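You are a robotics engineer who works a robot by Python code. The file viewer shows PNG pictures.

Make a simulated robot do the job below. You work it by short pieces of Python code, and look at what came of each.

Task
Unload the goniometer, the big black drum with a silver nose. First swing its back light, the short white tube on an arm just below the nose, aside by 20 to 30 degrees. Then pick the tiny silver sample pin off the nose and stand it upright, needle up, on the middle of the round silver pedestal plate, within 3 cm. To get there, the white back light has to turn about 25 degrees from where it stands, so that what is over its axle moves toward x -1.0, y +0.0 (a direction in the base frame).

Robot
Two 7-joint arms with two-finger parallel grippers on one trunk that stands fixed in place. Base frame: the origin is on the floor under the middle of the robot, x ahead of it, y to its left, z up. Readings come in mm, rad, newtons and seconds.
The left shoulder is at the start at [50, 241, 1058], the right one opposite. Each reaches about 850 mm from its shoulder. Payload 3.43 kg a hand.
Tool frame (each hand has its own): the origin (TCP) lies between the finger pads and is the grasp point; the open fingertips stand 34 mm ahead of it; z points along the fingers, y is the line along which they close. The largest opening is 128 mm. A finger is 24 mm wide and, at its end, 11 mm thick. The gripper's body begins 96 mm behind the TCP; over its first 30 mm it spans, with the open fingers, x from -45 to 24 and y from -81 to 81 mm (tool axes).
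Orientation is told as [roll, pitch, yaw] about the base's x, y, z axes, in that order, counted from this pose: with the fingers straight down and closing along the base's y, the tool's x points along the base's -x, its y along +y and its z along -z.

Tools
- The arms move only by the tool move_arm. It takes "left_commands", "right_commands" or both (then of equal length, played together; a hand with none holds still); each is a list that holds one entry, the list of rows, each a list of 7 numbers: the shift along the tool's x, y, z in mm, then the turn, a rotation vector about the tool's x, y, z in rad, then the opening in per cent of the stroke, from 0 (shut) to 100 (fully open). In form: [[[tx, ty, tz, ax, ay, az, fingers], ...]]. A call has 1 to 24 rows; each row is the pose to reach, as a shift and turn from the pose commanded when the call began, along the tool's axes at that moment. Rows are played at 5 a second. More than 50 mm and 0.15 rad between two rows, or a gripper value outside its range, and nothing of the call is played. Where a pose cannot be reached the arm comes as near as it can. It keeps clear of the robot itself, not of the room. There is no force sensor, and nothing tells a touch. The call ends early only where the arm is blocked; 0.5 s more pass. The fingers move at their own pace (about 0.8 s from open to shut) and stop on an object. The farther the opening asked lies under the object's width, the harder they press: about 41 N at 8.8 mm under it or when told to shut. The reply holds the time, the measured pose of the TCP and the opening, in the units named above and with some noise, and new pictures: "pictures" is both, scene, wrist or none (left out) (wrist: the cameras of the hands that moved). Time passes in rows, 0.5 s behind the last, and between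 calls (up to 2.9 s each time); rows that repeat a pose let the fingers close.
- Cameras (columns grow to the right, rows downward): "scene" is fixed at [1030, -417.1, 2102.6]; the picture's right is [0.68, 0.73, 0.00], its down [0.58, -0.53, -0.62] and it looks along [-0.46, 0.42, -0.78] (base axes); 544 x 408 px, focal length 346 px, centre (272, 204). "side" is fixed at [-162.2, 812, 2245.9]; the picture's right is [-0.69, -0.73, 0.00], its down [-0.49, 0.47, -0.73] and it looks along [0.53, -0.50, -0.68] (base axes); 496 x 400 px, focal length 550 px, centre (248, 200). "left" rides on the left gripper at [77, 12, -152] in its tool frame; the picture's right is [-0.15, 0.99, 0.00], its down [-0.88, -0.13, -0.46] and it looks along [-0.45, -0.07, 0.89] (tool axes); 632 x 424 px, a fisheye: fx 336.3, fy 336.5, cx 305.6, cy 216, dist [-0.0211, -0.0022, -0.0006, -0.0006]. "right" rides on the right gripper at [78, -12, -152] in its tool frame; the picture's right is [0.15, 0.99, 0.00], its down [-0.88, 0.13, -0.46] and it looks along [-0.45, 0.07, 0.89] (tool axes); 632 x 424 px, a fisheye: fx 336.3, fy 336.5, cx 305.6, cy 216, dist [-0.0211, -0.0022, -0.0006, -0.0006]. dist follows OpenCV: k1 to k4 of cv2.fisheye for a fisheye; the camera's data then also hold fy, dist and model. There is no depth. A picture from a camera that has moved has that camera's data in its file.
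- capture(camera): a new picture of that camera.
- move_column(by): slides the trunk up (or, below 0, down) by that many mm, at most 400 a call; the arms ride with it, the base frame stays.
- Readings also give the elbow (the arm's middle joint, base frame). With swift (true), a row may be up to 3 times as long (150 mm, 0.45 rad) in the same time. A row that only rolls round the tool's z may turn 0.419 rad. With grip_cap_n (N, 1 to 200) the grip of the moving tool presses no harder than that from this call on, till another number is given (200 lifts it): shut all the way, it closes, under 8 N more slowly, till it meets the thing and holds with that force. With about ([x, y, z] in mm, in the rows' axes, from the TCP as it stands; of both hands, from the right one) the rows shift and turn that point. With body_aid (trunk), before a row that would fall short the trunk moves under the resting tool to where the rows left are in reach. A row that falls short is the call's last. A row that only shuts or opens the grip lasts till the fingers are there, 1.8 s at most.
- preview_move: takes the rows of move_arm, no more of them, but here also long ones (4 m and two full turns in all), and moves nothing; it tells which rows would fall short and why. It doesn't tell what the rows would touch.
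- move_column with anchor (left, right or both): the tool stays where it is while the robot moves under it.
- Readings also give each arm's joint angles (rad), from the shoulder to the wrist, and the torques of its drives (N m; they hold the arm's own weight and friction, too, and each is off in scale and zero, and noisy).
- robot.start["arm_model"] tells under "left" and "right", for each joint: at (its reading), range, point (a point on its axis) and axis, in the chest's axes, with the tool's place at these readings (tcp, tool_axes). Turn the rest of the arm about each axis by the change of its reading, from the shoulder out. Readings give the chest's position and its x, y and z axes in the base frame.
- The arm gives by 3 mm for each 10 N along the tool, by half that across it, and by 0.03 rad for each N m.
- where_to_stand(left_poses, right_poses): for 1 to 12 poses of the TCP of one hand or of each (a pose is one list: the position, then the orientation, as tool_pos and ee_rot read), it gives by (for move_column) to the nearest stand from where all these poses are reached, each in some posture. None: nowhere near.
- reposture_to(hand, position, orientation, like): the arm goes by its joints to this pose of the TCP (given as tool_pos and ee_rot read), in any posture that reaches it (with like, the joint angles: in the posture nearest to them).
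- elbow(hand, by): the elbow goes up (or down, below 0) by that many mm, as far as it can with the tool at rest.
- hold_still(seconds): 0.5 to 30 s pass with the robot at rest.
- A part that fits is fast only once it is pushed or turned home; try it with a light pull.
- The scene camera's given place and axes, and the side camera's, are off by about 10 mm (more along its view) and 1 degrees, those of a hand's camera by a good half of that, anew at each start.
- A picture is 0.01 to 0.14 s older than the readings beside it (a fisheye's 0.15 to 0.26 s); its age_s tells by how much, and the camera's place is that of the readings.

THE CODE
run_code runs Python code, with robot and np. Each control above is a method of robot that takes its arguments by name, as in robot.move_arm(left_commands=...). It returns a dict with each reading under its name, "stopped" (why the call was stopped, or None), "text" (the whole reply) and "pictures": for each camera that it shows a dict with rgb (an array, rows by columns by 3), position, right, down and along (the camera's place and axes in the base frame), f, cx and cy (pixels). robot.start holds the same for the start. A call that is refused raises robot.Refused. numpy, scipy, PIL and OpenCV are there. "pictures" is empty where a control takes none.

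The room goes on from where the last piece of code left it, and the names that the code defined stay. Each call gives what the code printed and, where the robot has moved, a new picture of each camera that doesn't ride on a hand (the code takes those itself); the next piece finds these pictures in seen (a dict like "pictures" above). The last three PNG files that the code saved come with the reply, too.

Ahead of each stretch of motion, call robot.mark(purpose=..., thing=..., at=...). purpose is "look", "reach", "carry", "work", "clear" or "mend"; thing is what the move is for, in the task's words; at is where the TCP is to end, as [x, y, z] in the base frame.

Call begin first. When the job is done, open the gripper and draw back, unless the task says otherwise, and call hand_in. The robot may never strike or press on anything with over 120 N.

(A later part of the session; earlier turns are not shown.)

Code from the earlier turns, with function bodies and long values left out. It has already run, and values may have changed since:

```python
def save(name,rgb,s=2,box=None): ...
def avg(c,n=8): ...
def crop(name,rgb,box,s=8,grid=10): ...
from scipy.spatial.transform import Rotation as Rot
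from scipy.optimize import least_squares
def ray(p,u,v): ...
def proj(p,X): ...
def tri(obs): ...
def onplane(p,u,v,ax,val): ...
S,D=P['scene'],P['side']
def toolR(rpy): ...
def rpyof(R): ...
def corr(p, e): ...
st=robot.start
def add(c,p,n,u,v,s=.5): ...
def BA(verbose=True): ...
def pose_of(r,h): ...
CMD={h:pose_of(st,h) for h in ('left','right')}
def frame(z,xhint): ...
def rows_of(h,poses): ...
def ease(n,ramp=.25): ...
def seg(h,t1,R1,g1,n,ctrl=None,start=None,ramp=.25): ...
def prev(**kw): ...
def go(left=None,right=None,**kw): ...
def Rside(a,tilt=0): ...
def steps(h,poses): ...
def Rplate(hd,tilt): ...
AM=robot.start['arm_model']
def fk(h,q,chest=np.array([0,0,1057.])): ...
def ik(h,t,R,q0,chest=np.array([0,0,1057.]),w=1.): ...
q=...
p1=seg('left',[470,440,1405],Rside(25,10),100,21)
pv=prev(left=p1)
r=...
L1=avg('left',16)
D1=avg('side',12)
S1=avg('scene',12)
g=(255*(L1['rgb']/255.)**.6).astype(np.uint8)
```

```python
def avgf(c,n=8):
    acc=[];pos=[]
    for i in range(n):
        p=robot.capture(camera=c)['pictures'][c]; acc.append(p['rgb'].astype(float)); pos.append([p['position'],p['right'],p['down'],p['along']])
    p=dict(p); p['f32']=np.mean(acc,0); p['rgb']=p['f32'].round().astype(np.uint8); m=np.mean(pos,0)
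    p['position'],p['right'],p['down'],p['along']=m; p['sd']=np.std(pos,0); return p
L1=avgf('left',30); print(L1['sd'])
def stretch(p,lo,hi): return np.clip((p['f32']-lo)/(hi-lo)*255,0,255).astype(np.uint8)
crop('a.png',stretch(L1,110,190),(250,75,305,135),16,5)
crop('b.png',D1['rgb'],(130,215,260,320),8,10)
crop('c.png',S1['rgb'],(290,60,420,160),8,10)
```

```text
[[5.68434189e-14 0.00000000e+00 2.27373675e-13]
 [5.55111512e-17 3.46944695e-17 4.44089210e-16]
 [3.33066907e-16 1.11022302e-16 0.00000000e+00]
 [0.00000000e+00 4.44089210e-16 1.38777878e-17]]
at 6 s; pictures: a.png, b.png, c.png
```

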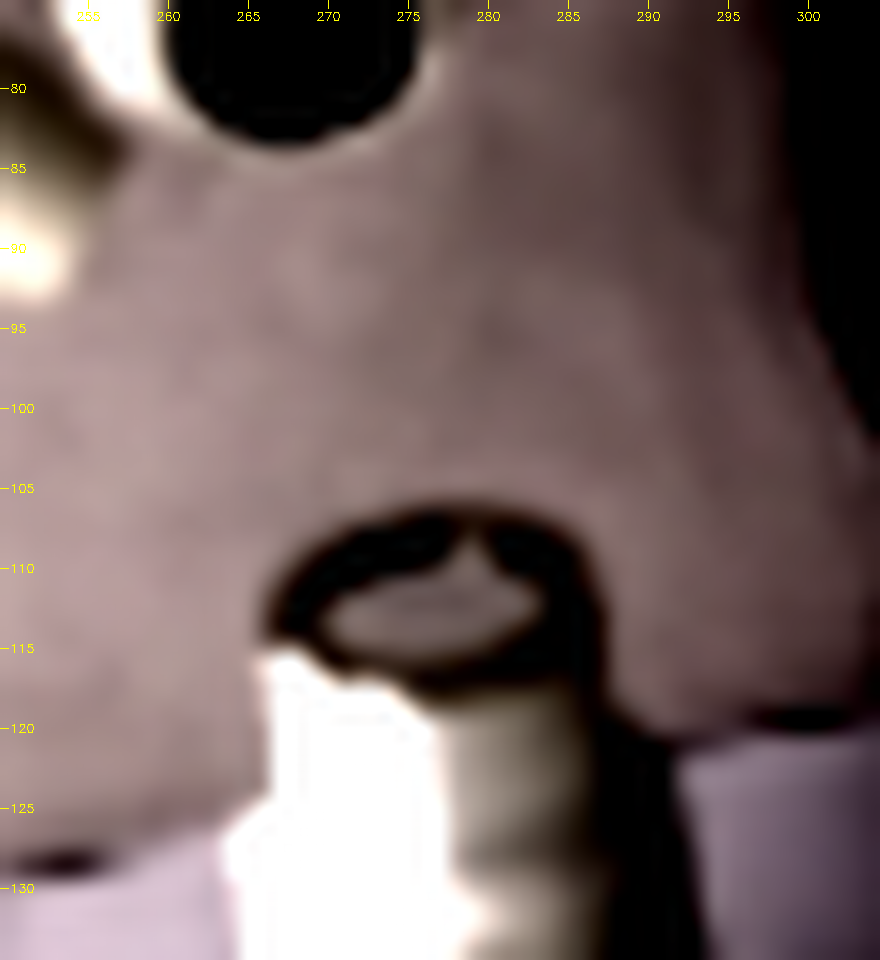

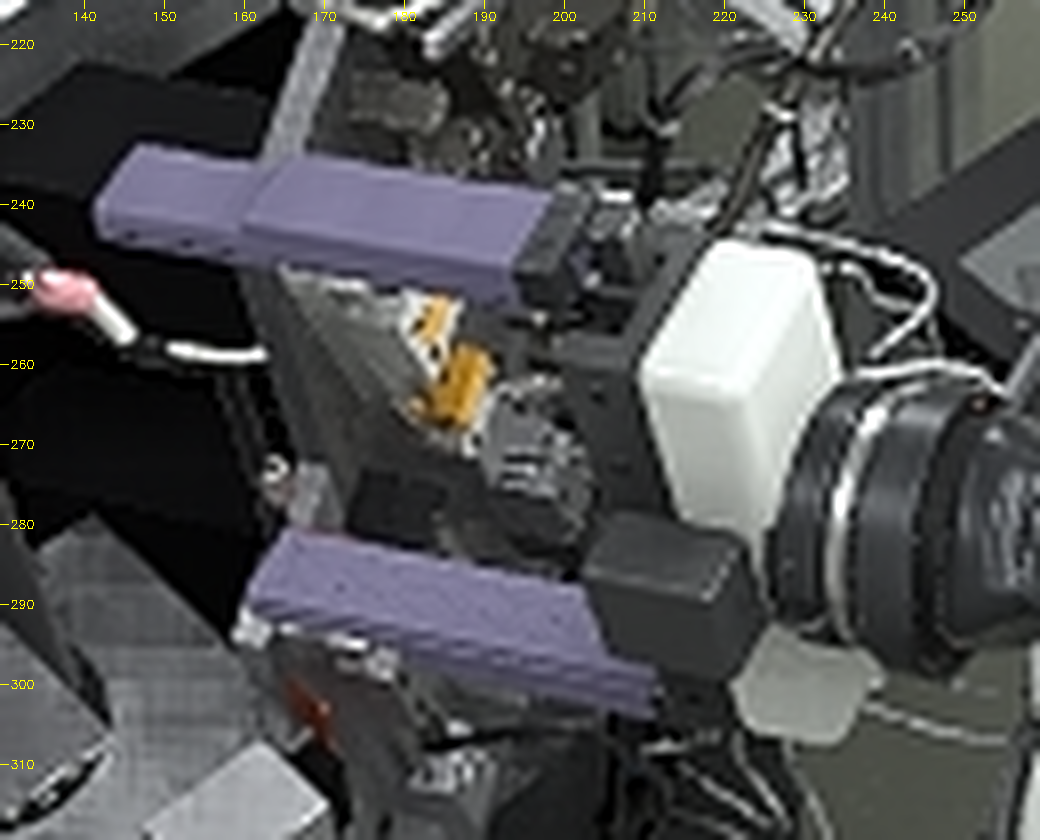

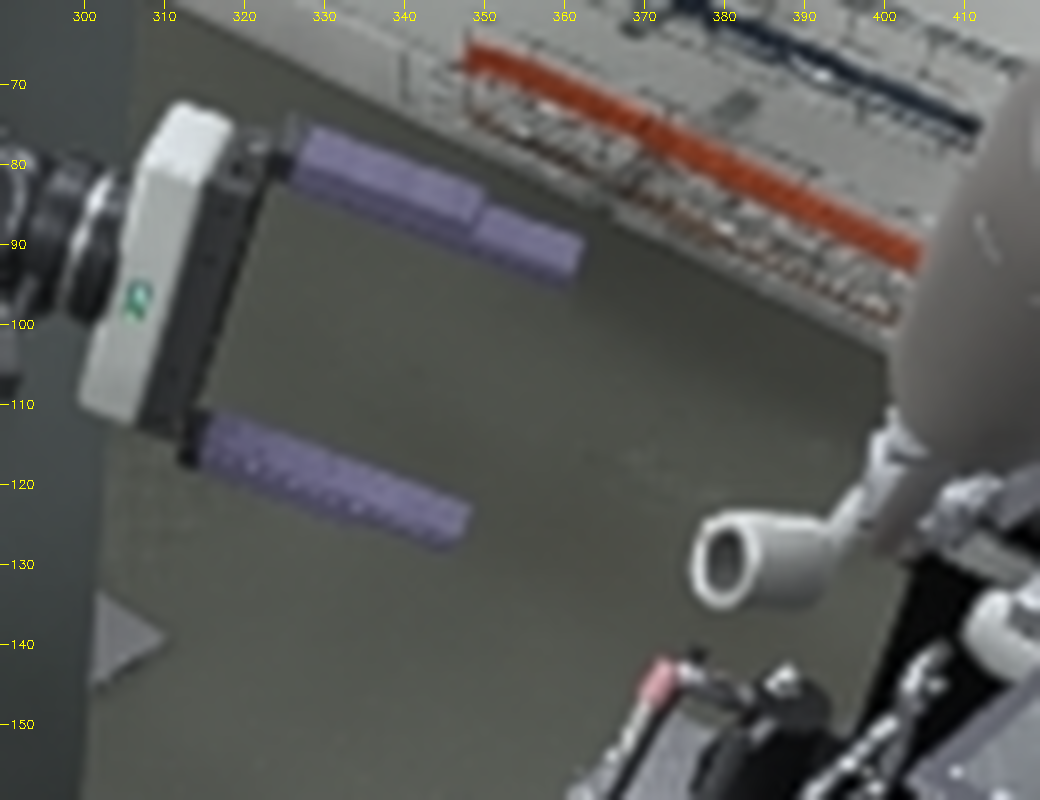

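```python
t1_,R1_=pose_of(r,'left')
add('side',D,t1_+R1_@[12,-73.5,33],146.5,232.7,.8); add('side',D,t1_+R1_@[-12,-73.5,33],141.3,240.5,.8)
add('side',D,t1_+R1_@[12,64,34],165.5,280.7,.6); add('side',D,t1_+R1_@[-12,64,34],160,288.5,.6)
add('scene',S,t1_+R1_@[-12,64,34],348.5,123,.7); add('scene',S,t1_+R1_@[-12,-73.5,33],362.3,89.5,.8)
add('left',L1,'mouth',338.7,137.2,.5); add('left',L1,'pink',356,69.3,.8); add('left',L1,'screw',345,92,1)
add('left',L1,'lens',267.8,76.3,.5); add('side',D,'lens',89.8,216.5,.4)
add('left',L1,'blk',282.7,146,.8); add('side',D,'blk',86.8,244.8,.7)
add('left',L1,'hole',259,155.5,1); add('side',D,'hole',68.8,236.8,.5)
add('left',L1,'elbow',346.5,201,1); add('side',D,'elbow',76.3,291.3,.8)
add('left',L1,'d1',276,286,.6); add('side',D,'d1',8.3,299.8,.5)
add('left',L1,'d2',325.7,279,.6); add('side',D,'d2',21.3,324.3,.5)
add('left',L1,'nose',276.5,112,.7); add('side',D,'nose',94.8,232.6,.8)
E,PT,PL=BA()
Sc,Dc=corr(S,E['scene']),corr(D,E['side']); L1c=corr(L1,E['left'])
print('cryo tip',tri([(L1c,255,88),(Dc,103.5,217)]))
print('cone base',tri([(L1c,284,170),(Dc,58,257)]))
print('tube back',tri([(L1c,344.5,151),(Dc,100,270.5)]))
print('rod/tube',tri([(L1c,346,168),(Dc,96,273.5)]))
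for y in (580,590,600,610): print('arm',y,onplane(Dc,62,272.5,1,y),proj(L1c,onplane(Dc,62,272.5,1,y)).round(1), 'end', onplane(L1c,316,133,1,y))
```

```text
scene [ 0.1 -0.8  2.5] [ 0.9  -0.05  1.25]
side [-2.7  4.3  0.9] [ 0.14 -0.06  0.08]
left [ 2.7 -4.3 -4.6] [-0.25 -0.06 -0.19]
right [5.9 4.2 0.7] [ 0.34 -0.33  0.03]
plate [ 640.88 -285.39 1028.94  117.83    0.  ] [2.13 2.3  2.26 0.48 0.  ]
b1 [ 480.2 -438.1   33.9] [ 3.8  5.3 11. ]
b2 [ 479.6 -130.6   32. ] [ 4.2  4.1 15.6]
b3 [ 787.8 -130.1   30.5] [ 6.8  5.2 15.5]
blk [ 639.   526.  1394.8] [1.7 1.4 1. ]
cube [ 625.   530.  1253.5] [2.5 2.1 2.3]
d1 [ 578.7  715.  1436.2] [1.4 1.8 1.2]
d2 [ 572.2  713.9 1366.8] [1.3 1.8 1.2]
elbow [ 598.9  589.1 1334.3] [1.8 1.8 1.5]
hole [ 659.1  550.  1421.6] [1.7 1.3 1.1]
lens [ 707.9  476.8 1395.7] [1.7 1.1 0.8]
mouth [ 593.4  489.6 1347.3] [1.4 1.2 0.8]
nose [ 658.3  494.8 1395. ] [2.  1.4 0.9]
pink [ 609.3  430.4 1327.8] [1.8 1.2 1.1]
screw [ 641.8  472.9 1326.1] [1.8 1.3 1.3]
big side [ 496.30709502  437.54365066 1335.33561631] [-0.5 -1.4]
cryo tip (array([ 666.4,  464.6, 1413.7]), [1.7, 1.7])
cone base (array([ 657.3,  583.1, 1392.7]), [4.1, 4.1])
tube back (array([ 611.3,  524.1, 1335.3]), [0.1, 0.1])
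rod/tube (array([ 603.6,  537.7, 1338.3]), [3.0, 3.0])
arm 580 [ 684.1  580.  1311.1] [344.8 144.8] end [ 718.1  580.  1341.3]
arm 590 [ 648.1  590.  1350.6] [322.3 174.7] end [ 730.7  590.  1338.6]
arm 600 [ 612.2  600.  1390.1] [297.1 208.3] end [ 743.2  600.  1335.9]
arm 610 [ 576.3  610.  1429.7] [269.5 245.1] end [ 755.7  610.  1333.2]
at 6 s; pictures: none, as the robot has not moved
```

```python
for y in (585,592):
    print('y',y)
    for u,v in [(340,203),(331,180),(322,155),(316.5,146),(312.5,131),(353,201),(353,196),(306,158),(320,155),(305,146)]: print(' L',u,v,onplane(L1c,u,v,1,y))
    for u,v in [(407,128),(412,126),(416,132.5),(419.5,129.5),(400,113),(398,122),(449,116)]: print(' S',u,v,onplane(Sc,u,v,1,y))
    for u,v in [(61,276),(63,272),(75,293),(78,290),(56,290),(61,295)]: print(' D',u,v,onplane(Dc,u,v,1,y))
crop('a.png',stretch(L1,0,200),(290,110,350,190),14,5)
Dn=avgf('side',20); Sn=avgf('scene',20)
crop('b.png',(255*np.clip(Dn['f32']/255,0,1)**.7).astype(np.uint8),(30,215,130,310),10,5)
crop('c.png',(255*np.clip(Sn['f32']/255,0,1)**.7).astype(np.uint8),(370,95,470,160),12,5)
```

```text
y 585
 L 340 203 [ 595.1  585.  1343.6]
 L 331 180 [ 631.9  585.  1344. ]
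 L 322 155 [ 677.8  585.  1343.3]
 L 316.5 146 [ 697.   585.  1345.9]
 L 312.5 131 [ 730.2  585.  1343.5]
 L 353 201 [ 594.2  585.  1328.6]
 L 353 196 [ 601.3  585.  1326.4]
 L 306 158 [ 677.7  585.  1364.3]
 L 320 155 [ 678.5  585.  1345.8]
 L 305 146 [ 701.2  585.  1360.4]
 S 407 128 [ 644.1  585.  1330.7]
 S 412 126 [ 658.4  585.  1347.2]
 S 416 132.5 [ 679.4  585.  1331.2]
 S 419.5 129.5 [ 686.9  585.  1348.3]
 S 400 113 [ 602.9  585.  1371.9]
 S 398 122 [ 606.2  585.  1335.7]
 S 449 116 [ 756.8  585.  1439.9]
 D 61 276 [ 682.4  585.  1304.8]
 D 63 272 [ 657.8  585.  1339.7]
 D 75 293 [ 626.   585.  1297.8]
 D 78 290 [ 599.4  585.  1332.8]
 D 56 290 [ 764.2  585.  1179.7]
 D 61 295 [ 737.5  585.  1185.4]
y 592
 L 340 203 [ 600.7  592.  1341.8]
 L 331 180 [ 638.5  592.  1342.2]
 L 322 155 [ 685.4  592.  1341.5]
 L 316.5 146 [ 705.1  592.  1344.1]
 L 312.5 131 [ 739.1  592.  1341.7]
 L 353 201 [ 599.8  592.  1326.5]
 L 353 196 [ 607.1  592.  1324.2]
 L 306 158 [ 685.3  592.  1363. ]
 L 320 155 [ 686.1  592.  1344. ]
 L 305 146 [ 709.4  592.  1359.1]
 S 407 128 [ 641.5  592.  1325.3]
 S 412 126 [ 655.8  592.  1341.9]
 S 416 132.5 [ 676.9  592.  1325.9]
 S 419.5 129.5 [ 684.5  592.  1343.1]
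 S 400 113 [ 600.   592.  1366.8]
 S 398 122 [ 603.2  592.  1330.3]
 S 449 116 [ 754.9  592.  1435.3]
 D 61 276 [ 656.7  592.  1333.3]
 D 63 272 [ 632.9  592.  1367.1]
 D 75 293 [ 602.   592.  1326.5]
 D 78 290 [ 576.2  592.  1360.4]
 D 56 290 [ 736.1  592.  1212. ]
 D 61 295 [ 710.2  592.  1217.4]
at 6 s; pictures: a.png, b.png, c.png
```

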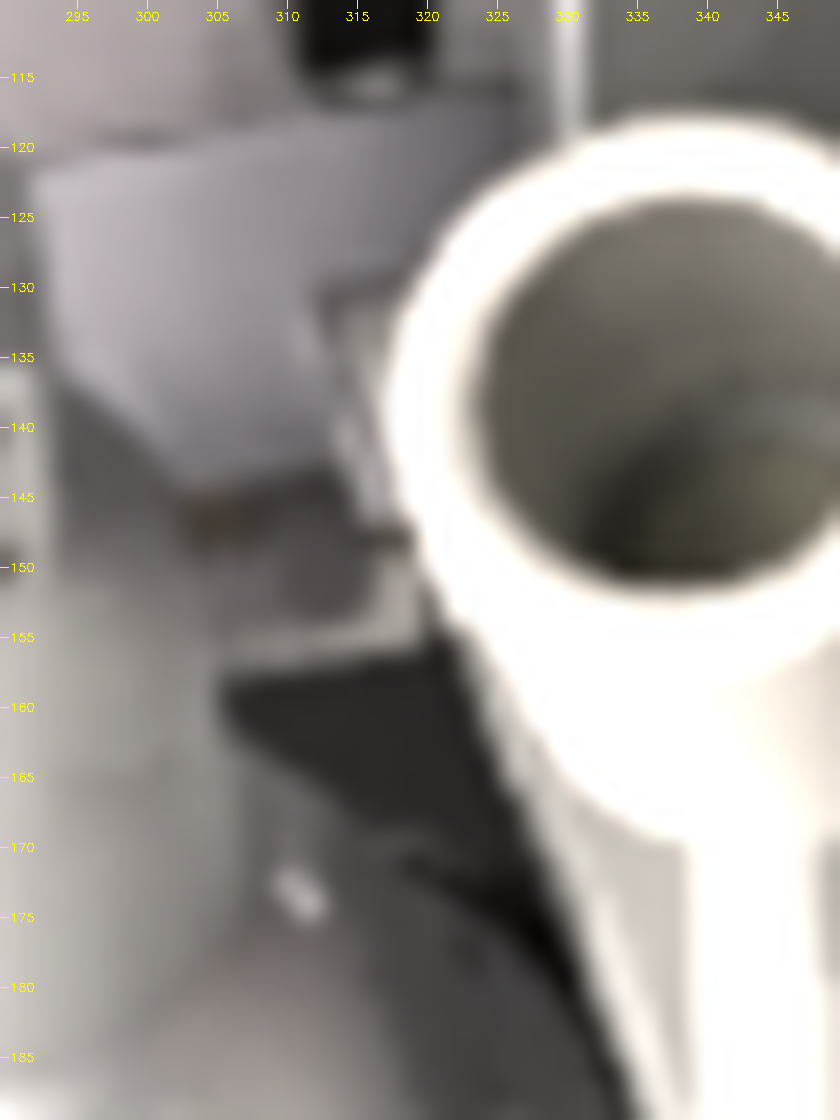

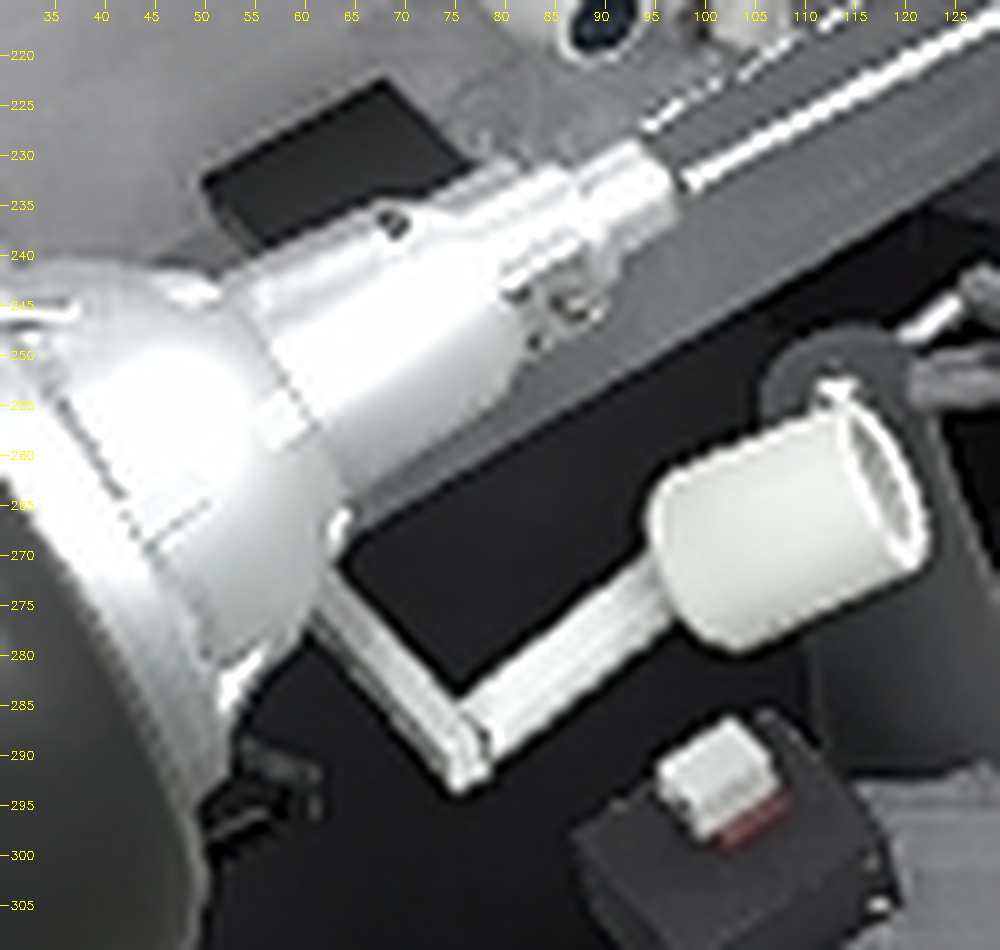

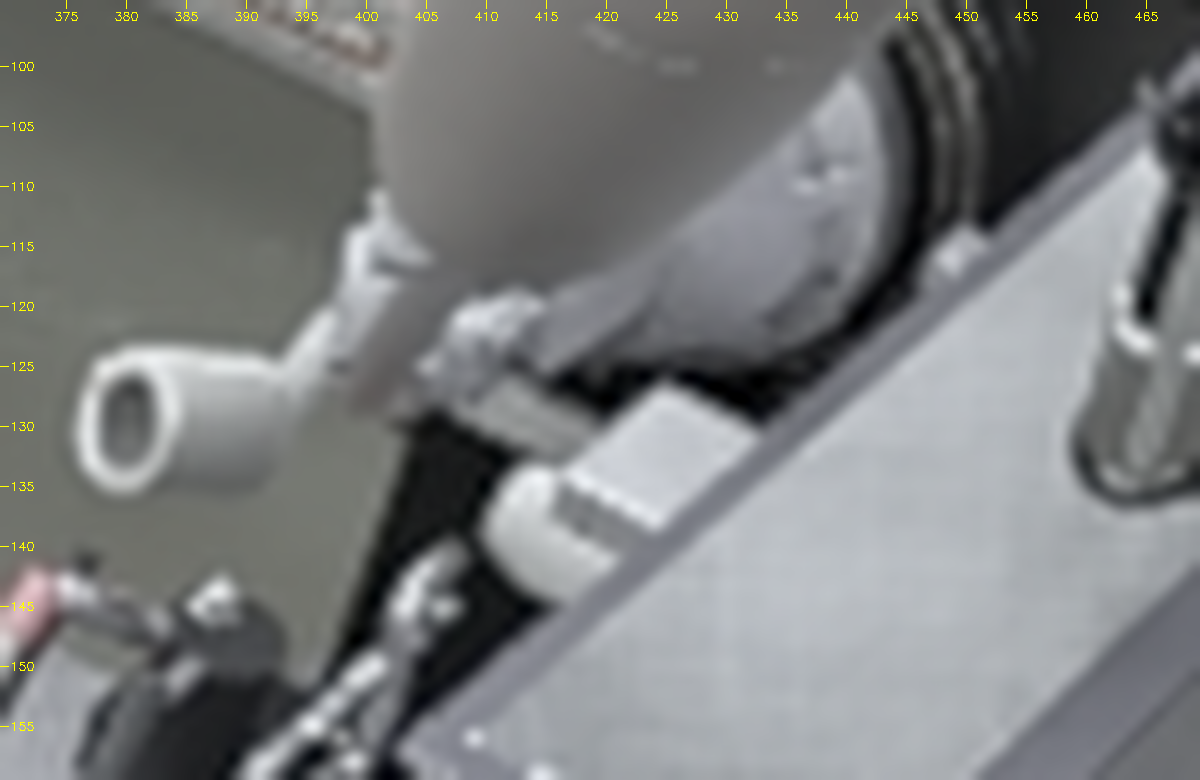

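```python
print('red conn',tri([(L1c,519,22),(Dc,170.5,285)]))
print('white cable end',tri([(L1c,434,11),(Dc,162,259)]))
print('white conn',tri([(Sc,344,197),(Dc,173,243)]))
Rp=Rside(25,10)
mouth=PT['mouth']; ax=mouth-np.array([611.3,524.1,1335.3]); ax/=np.linalg.norm(ax)
rad=np.linalg.norm(mouth-L1c['position'])*21.3/336; print('tube radius',rad,ax)
up=-Rp[:,1]; w=up-ax*(up@ax); w/=np.linalg.norm(w); top=mouth+w*rad; print('top',top)
touch=top+up*11-Rp[:,2]*19+np.array([0,3,0]); print('touch TCP',touch)
hover=touch+[0,0,12]
p2=[(t,R,0.) for t,R,g in seg('left',hover,Rp,0,12,ctrl=[540,470,1405])]
pv=prev(left=p2)
robot.mark(purpose='reach',thing='back light',at=[float(v) for v in hover])
r=go(left=p2)
L2=avgf('left',16); save('l.png',L2['rgb'],2)
crop('a.png',L2['rgb'],(230,60,400,230),7)
```

```text
red conn (array([ 588.1,  372.4, 1176.9]), [0.3, 0.3])
white cable end (array([ 603.4,  375.3, 1262.6]), [0.3, 0.3])
white conn (array([ 650.3,  289.1, 1211.9]), [18.9, 18.9])
tube radius 19.404470596256218 [-0.4392642  -0.84823563  0.29587714]
top [ 597.91060889  493.71313828 1365.7616759 ]
touch TCP [ 582.68353477  489.61263701 1379.89387656]
{'left': (14.9, 0.0)}
every row is in reach
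left at [ 582.1  487.2 1391.7] err [-0.6 -2.4 -0.2] [-0.21 -0.08  0.22] w 0.1 
 q [2.409, 1.129, -1.744, 1.63, -2.262, 1.225, -0.682] tq [11.56, -5.1, 6.3, -1.2, -0.89, -0.92, 0.05] elbow [153.6, 513.8, 1267.6]
stopped None chest [0.1, 0.4, 1158.2]
at 9 s; pictures: scene, side, l.png, a.png
```

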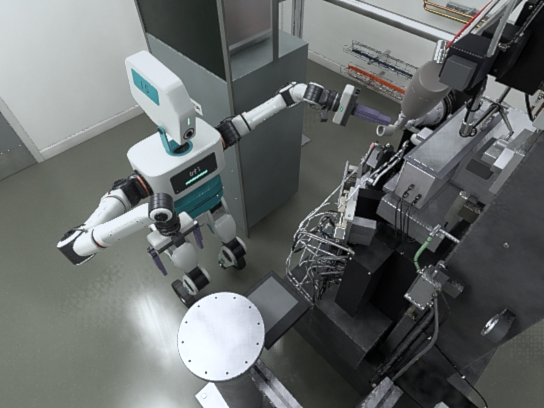

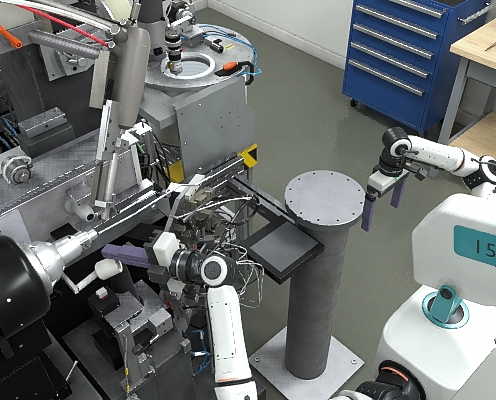

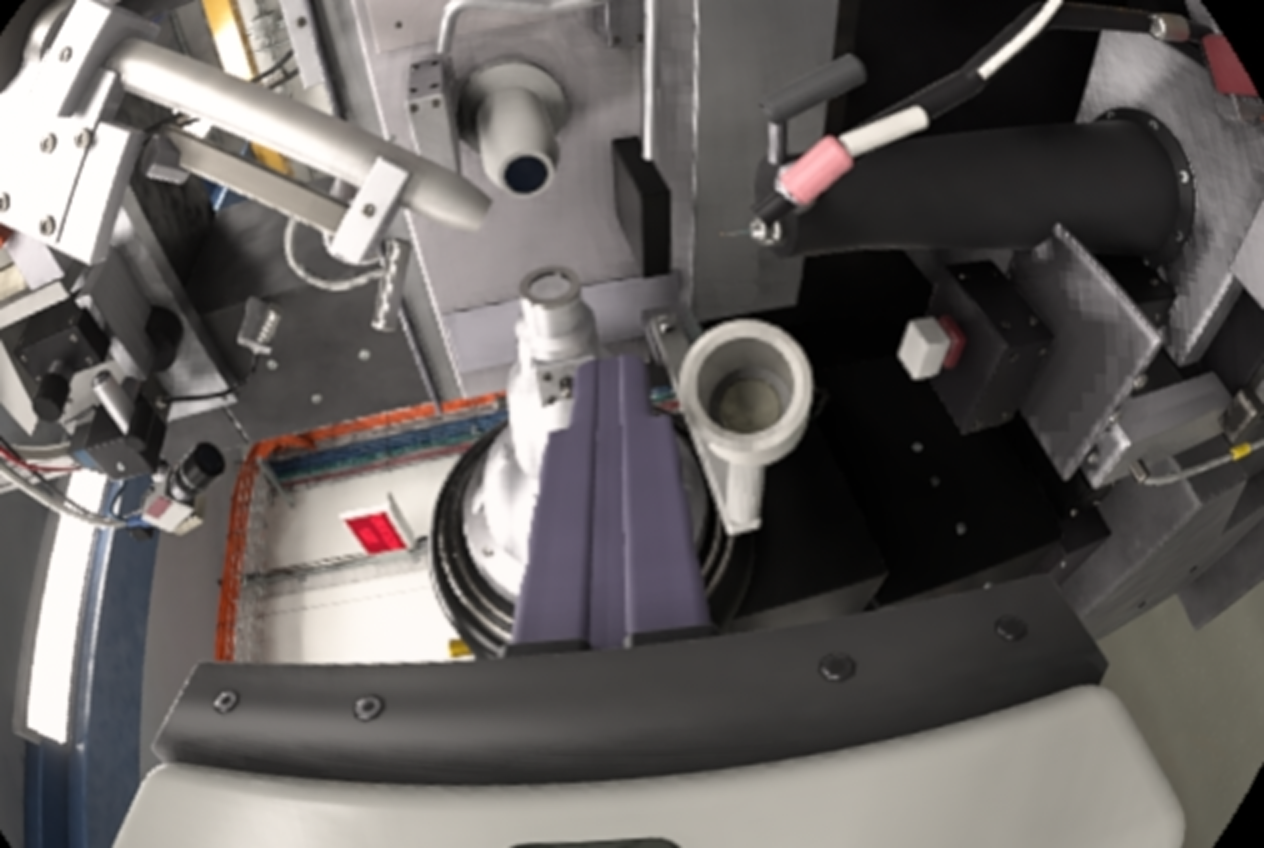

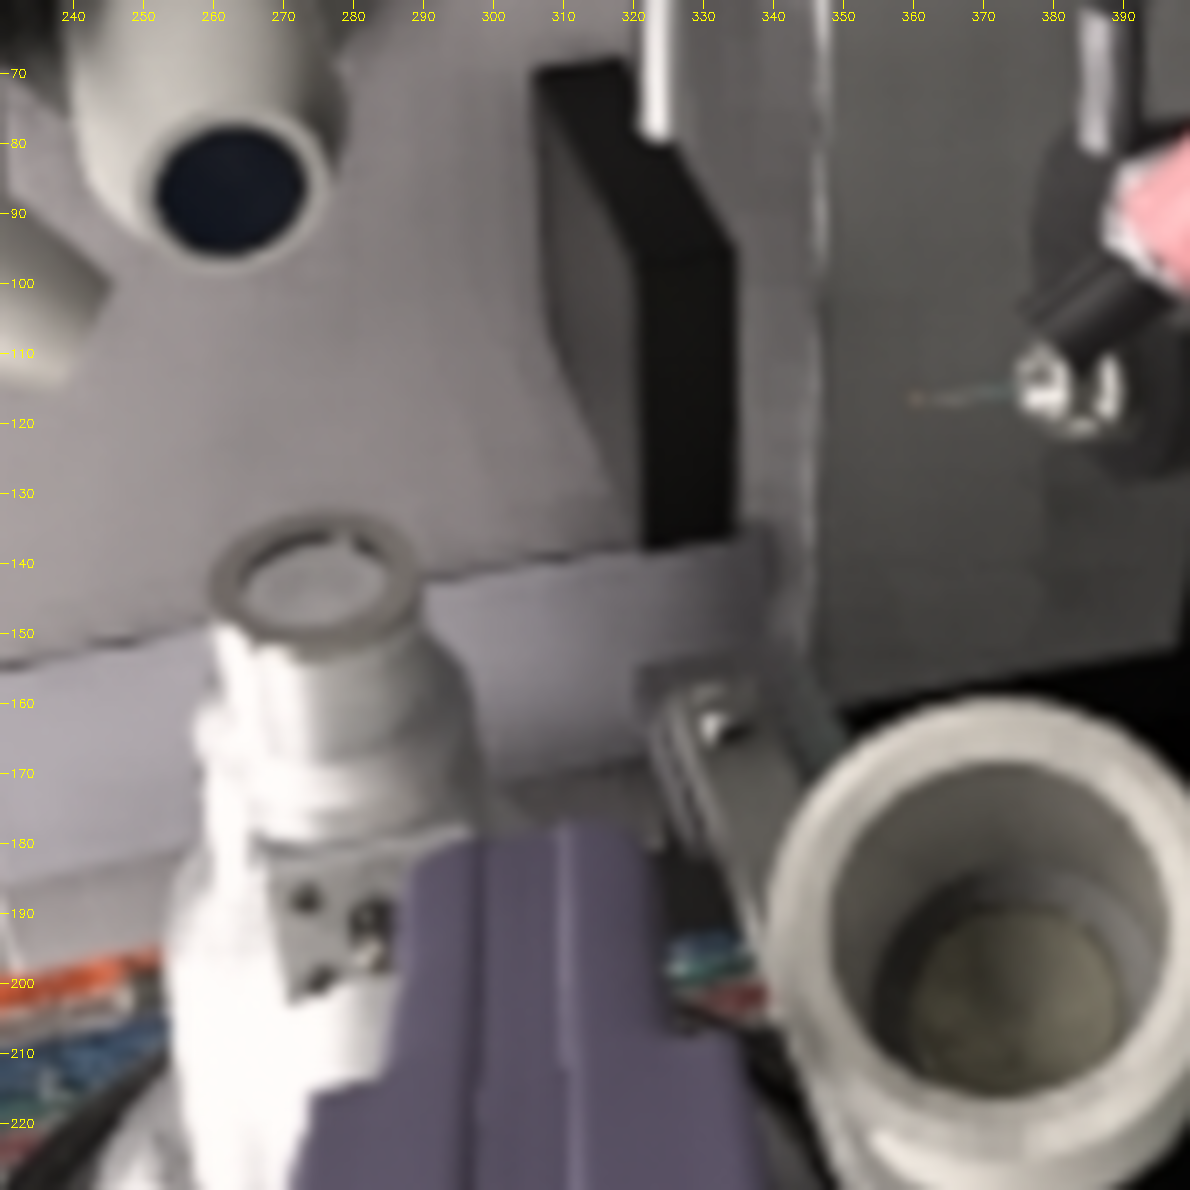

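```python
L2=avgf('left',40)
crop('a.png',stretch(L2,90,200),(235,95,315,185),13,5)
crop('b.png',stretch(L2,20,255),(350,85,415,140),16,5)
crop('c.png',stretch(L2,150,255),(235,130,315,230),12,5)
L2c=corr(L2,E['left'])
for n in ('nose','screw','lens','mouth','pink','blk','elbow'): print(n,proj(L2c,PT[n]).round(1))
print('axle',onplane(L2c,332,163,1,583),onplane(L2c,332,163,1,588))
```

```text
nose [274.7 145.7]
screw [380.3 117.9]
lens [261.8  89.4]
mouth [373.7 195.3]
pink [408.2  87.3]
blk [284.3 195.7]
elbow [373.3 267.5]
axle [ 721.2  583.  1336.7] [ 726.4  588.  1335.2]
at 9 s; pictures: a.png, b.png, c.png
```

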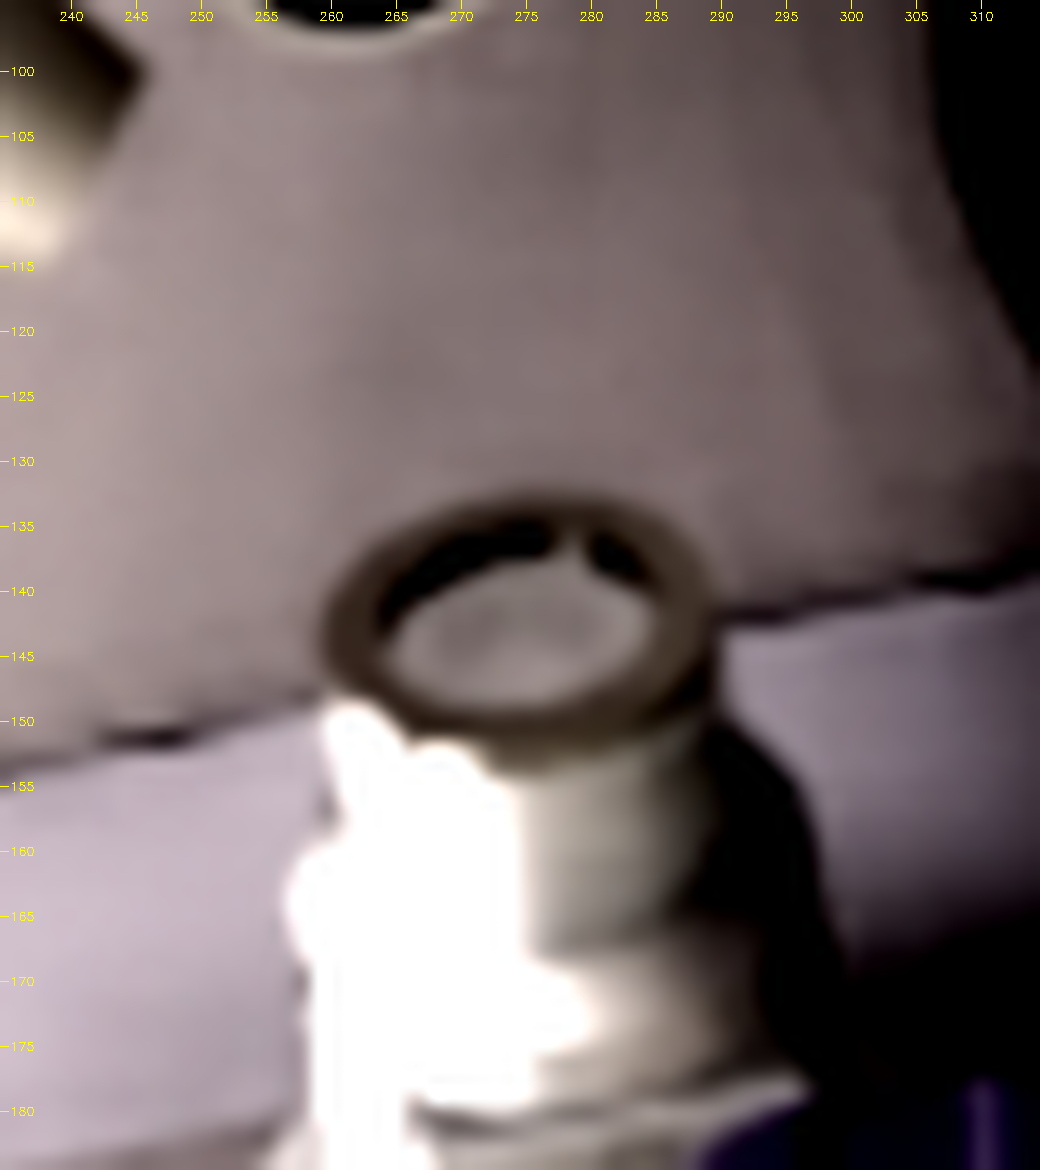

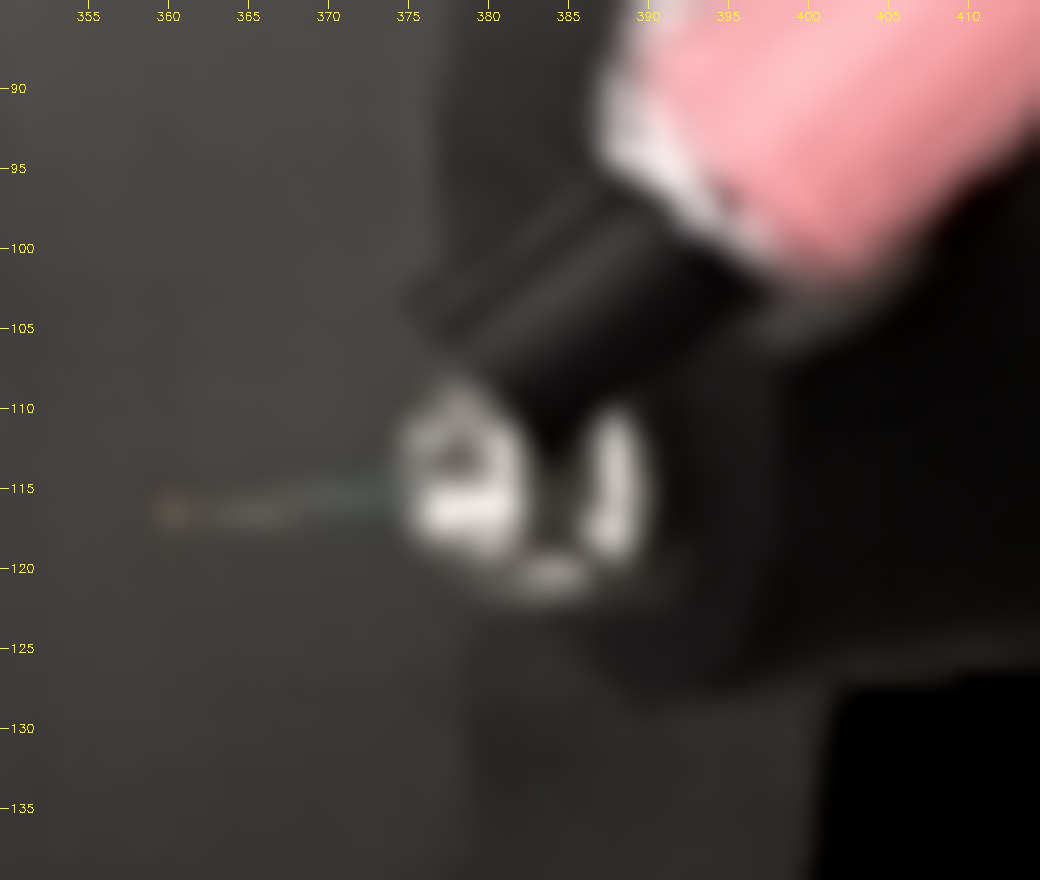

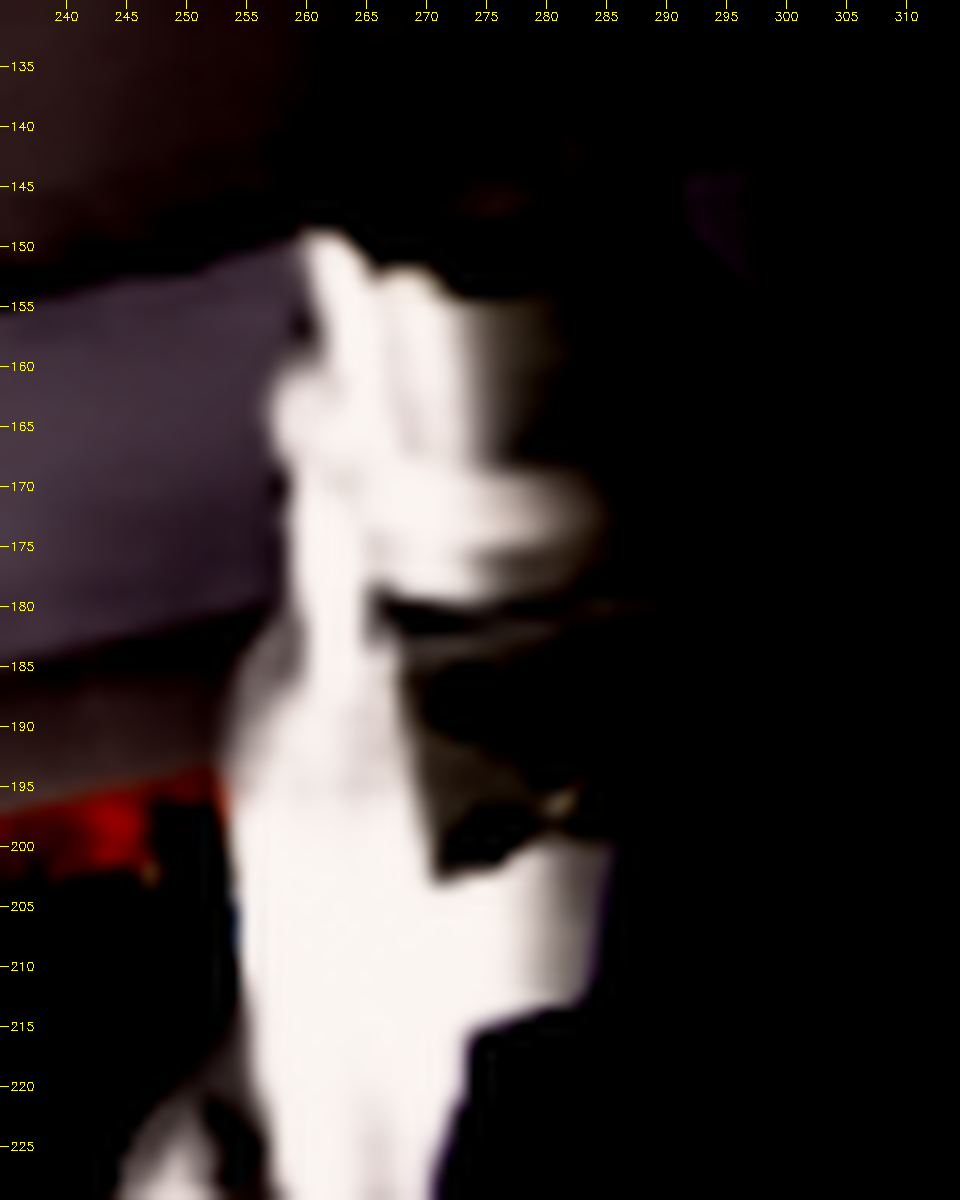

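```python
t0=CMD['left'][0]
tgt=t0+[-1,1,-45]
robot.mark(purpose='work',thing='back light',at=[float(v) for v in t0+[0,1,-68]])
p3=seg('left',tgt,Rp,0,9)
r=go(left=p3)
L3=avgf('left',24); save('l.png',L3['rgb'],2)
crop('a.png',L3['rgb'],(190,90,410,290),6)
D3=avgf('side',10); crop('b.png',D3['rgb'],(30,215,160,325),8,10)
```

```text
left at [ 581.5  488.8 1347.8] err [-0.2 -1.8  0.9] [-0.19 -0.14  0.22] w 0.1 
 q [2.344, 1.213, -1.758, 1.751, -2.34, 1.201, -0.599] tq [10.55, -4.42, 6.04, -0.98, -0.72, -0.76, 0.12] elbow [144.8, 524.6, 1245.0]
stopped None chest [0.1, 0.4, 1158.1]
at 11 s; pictures: scene, side, l.png, a.png, b.png
```

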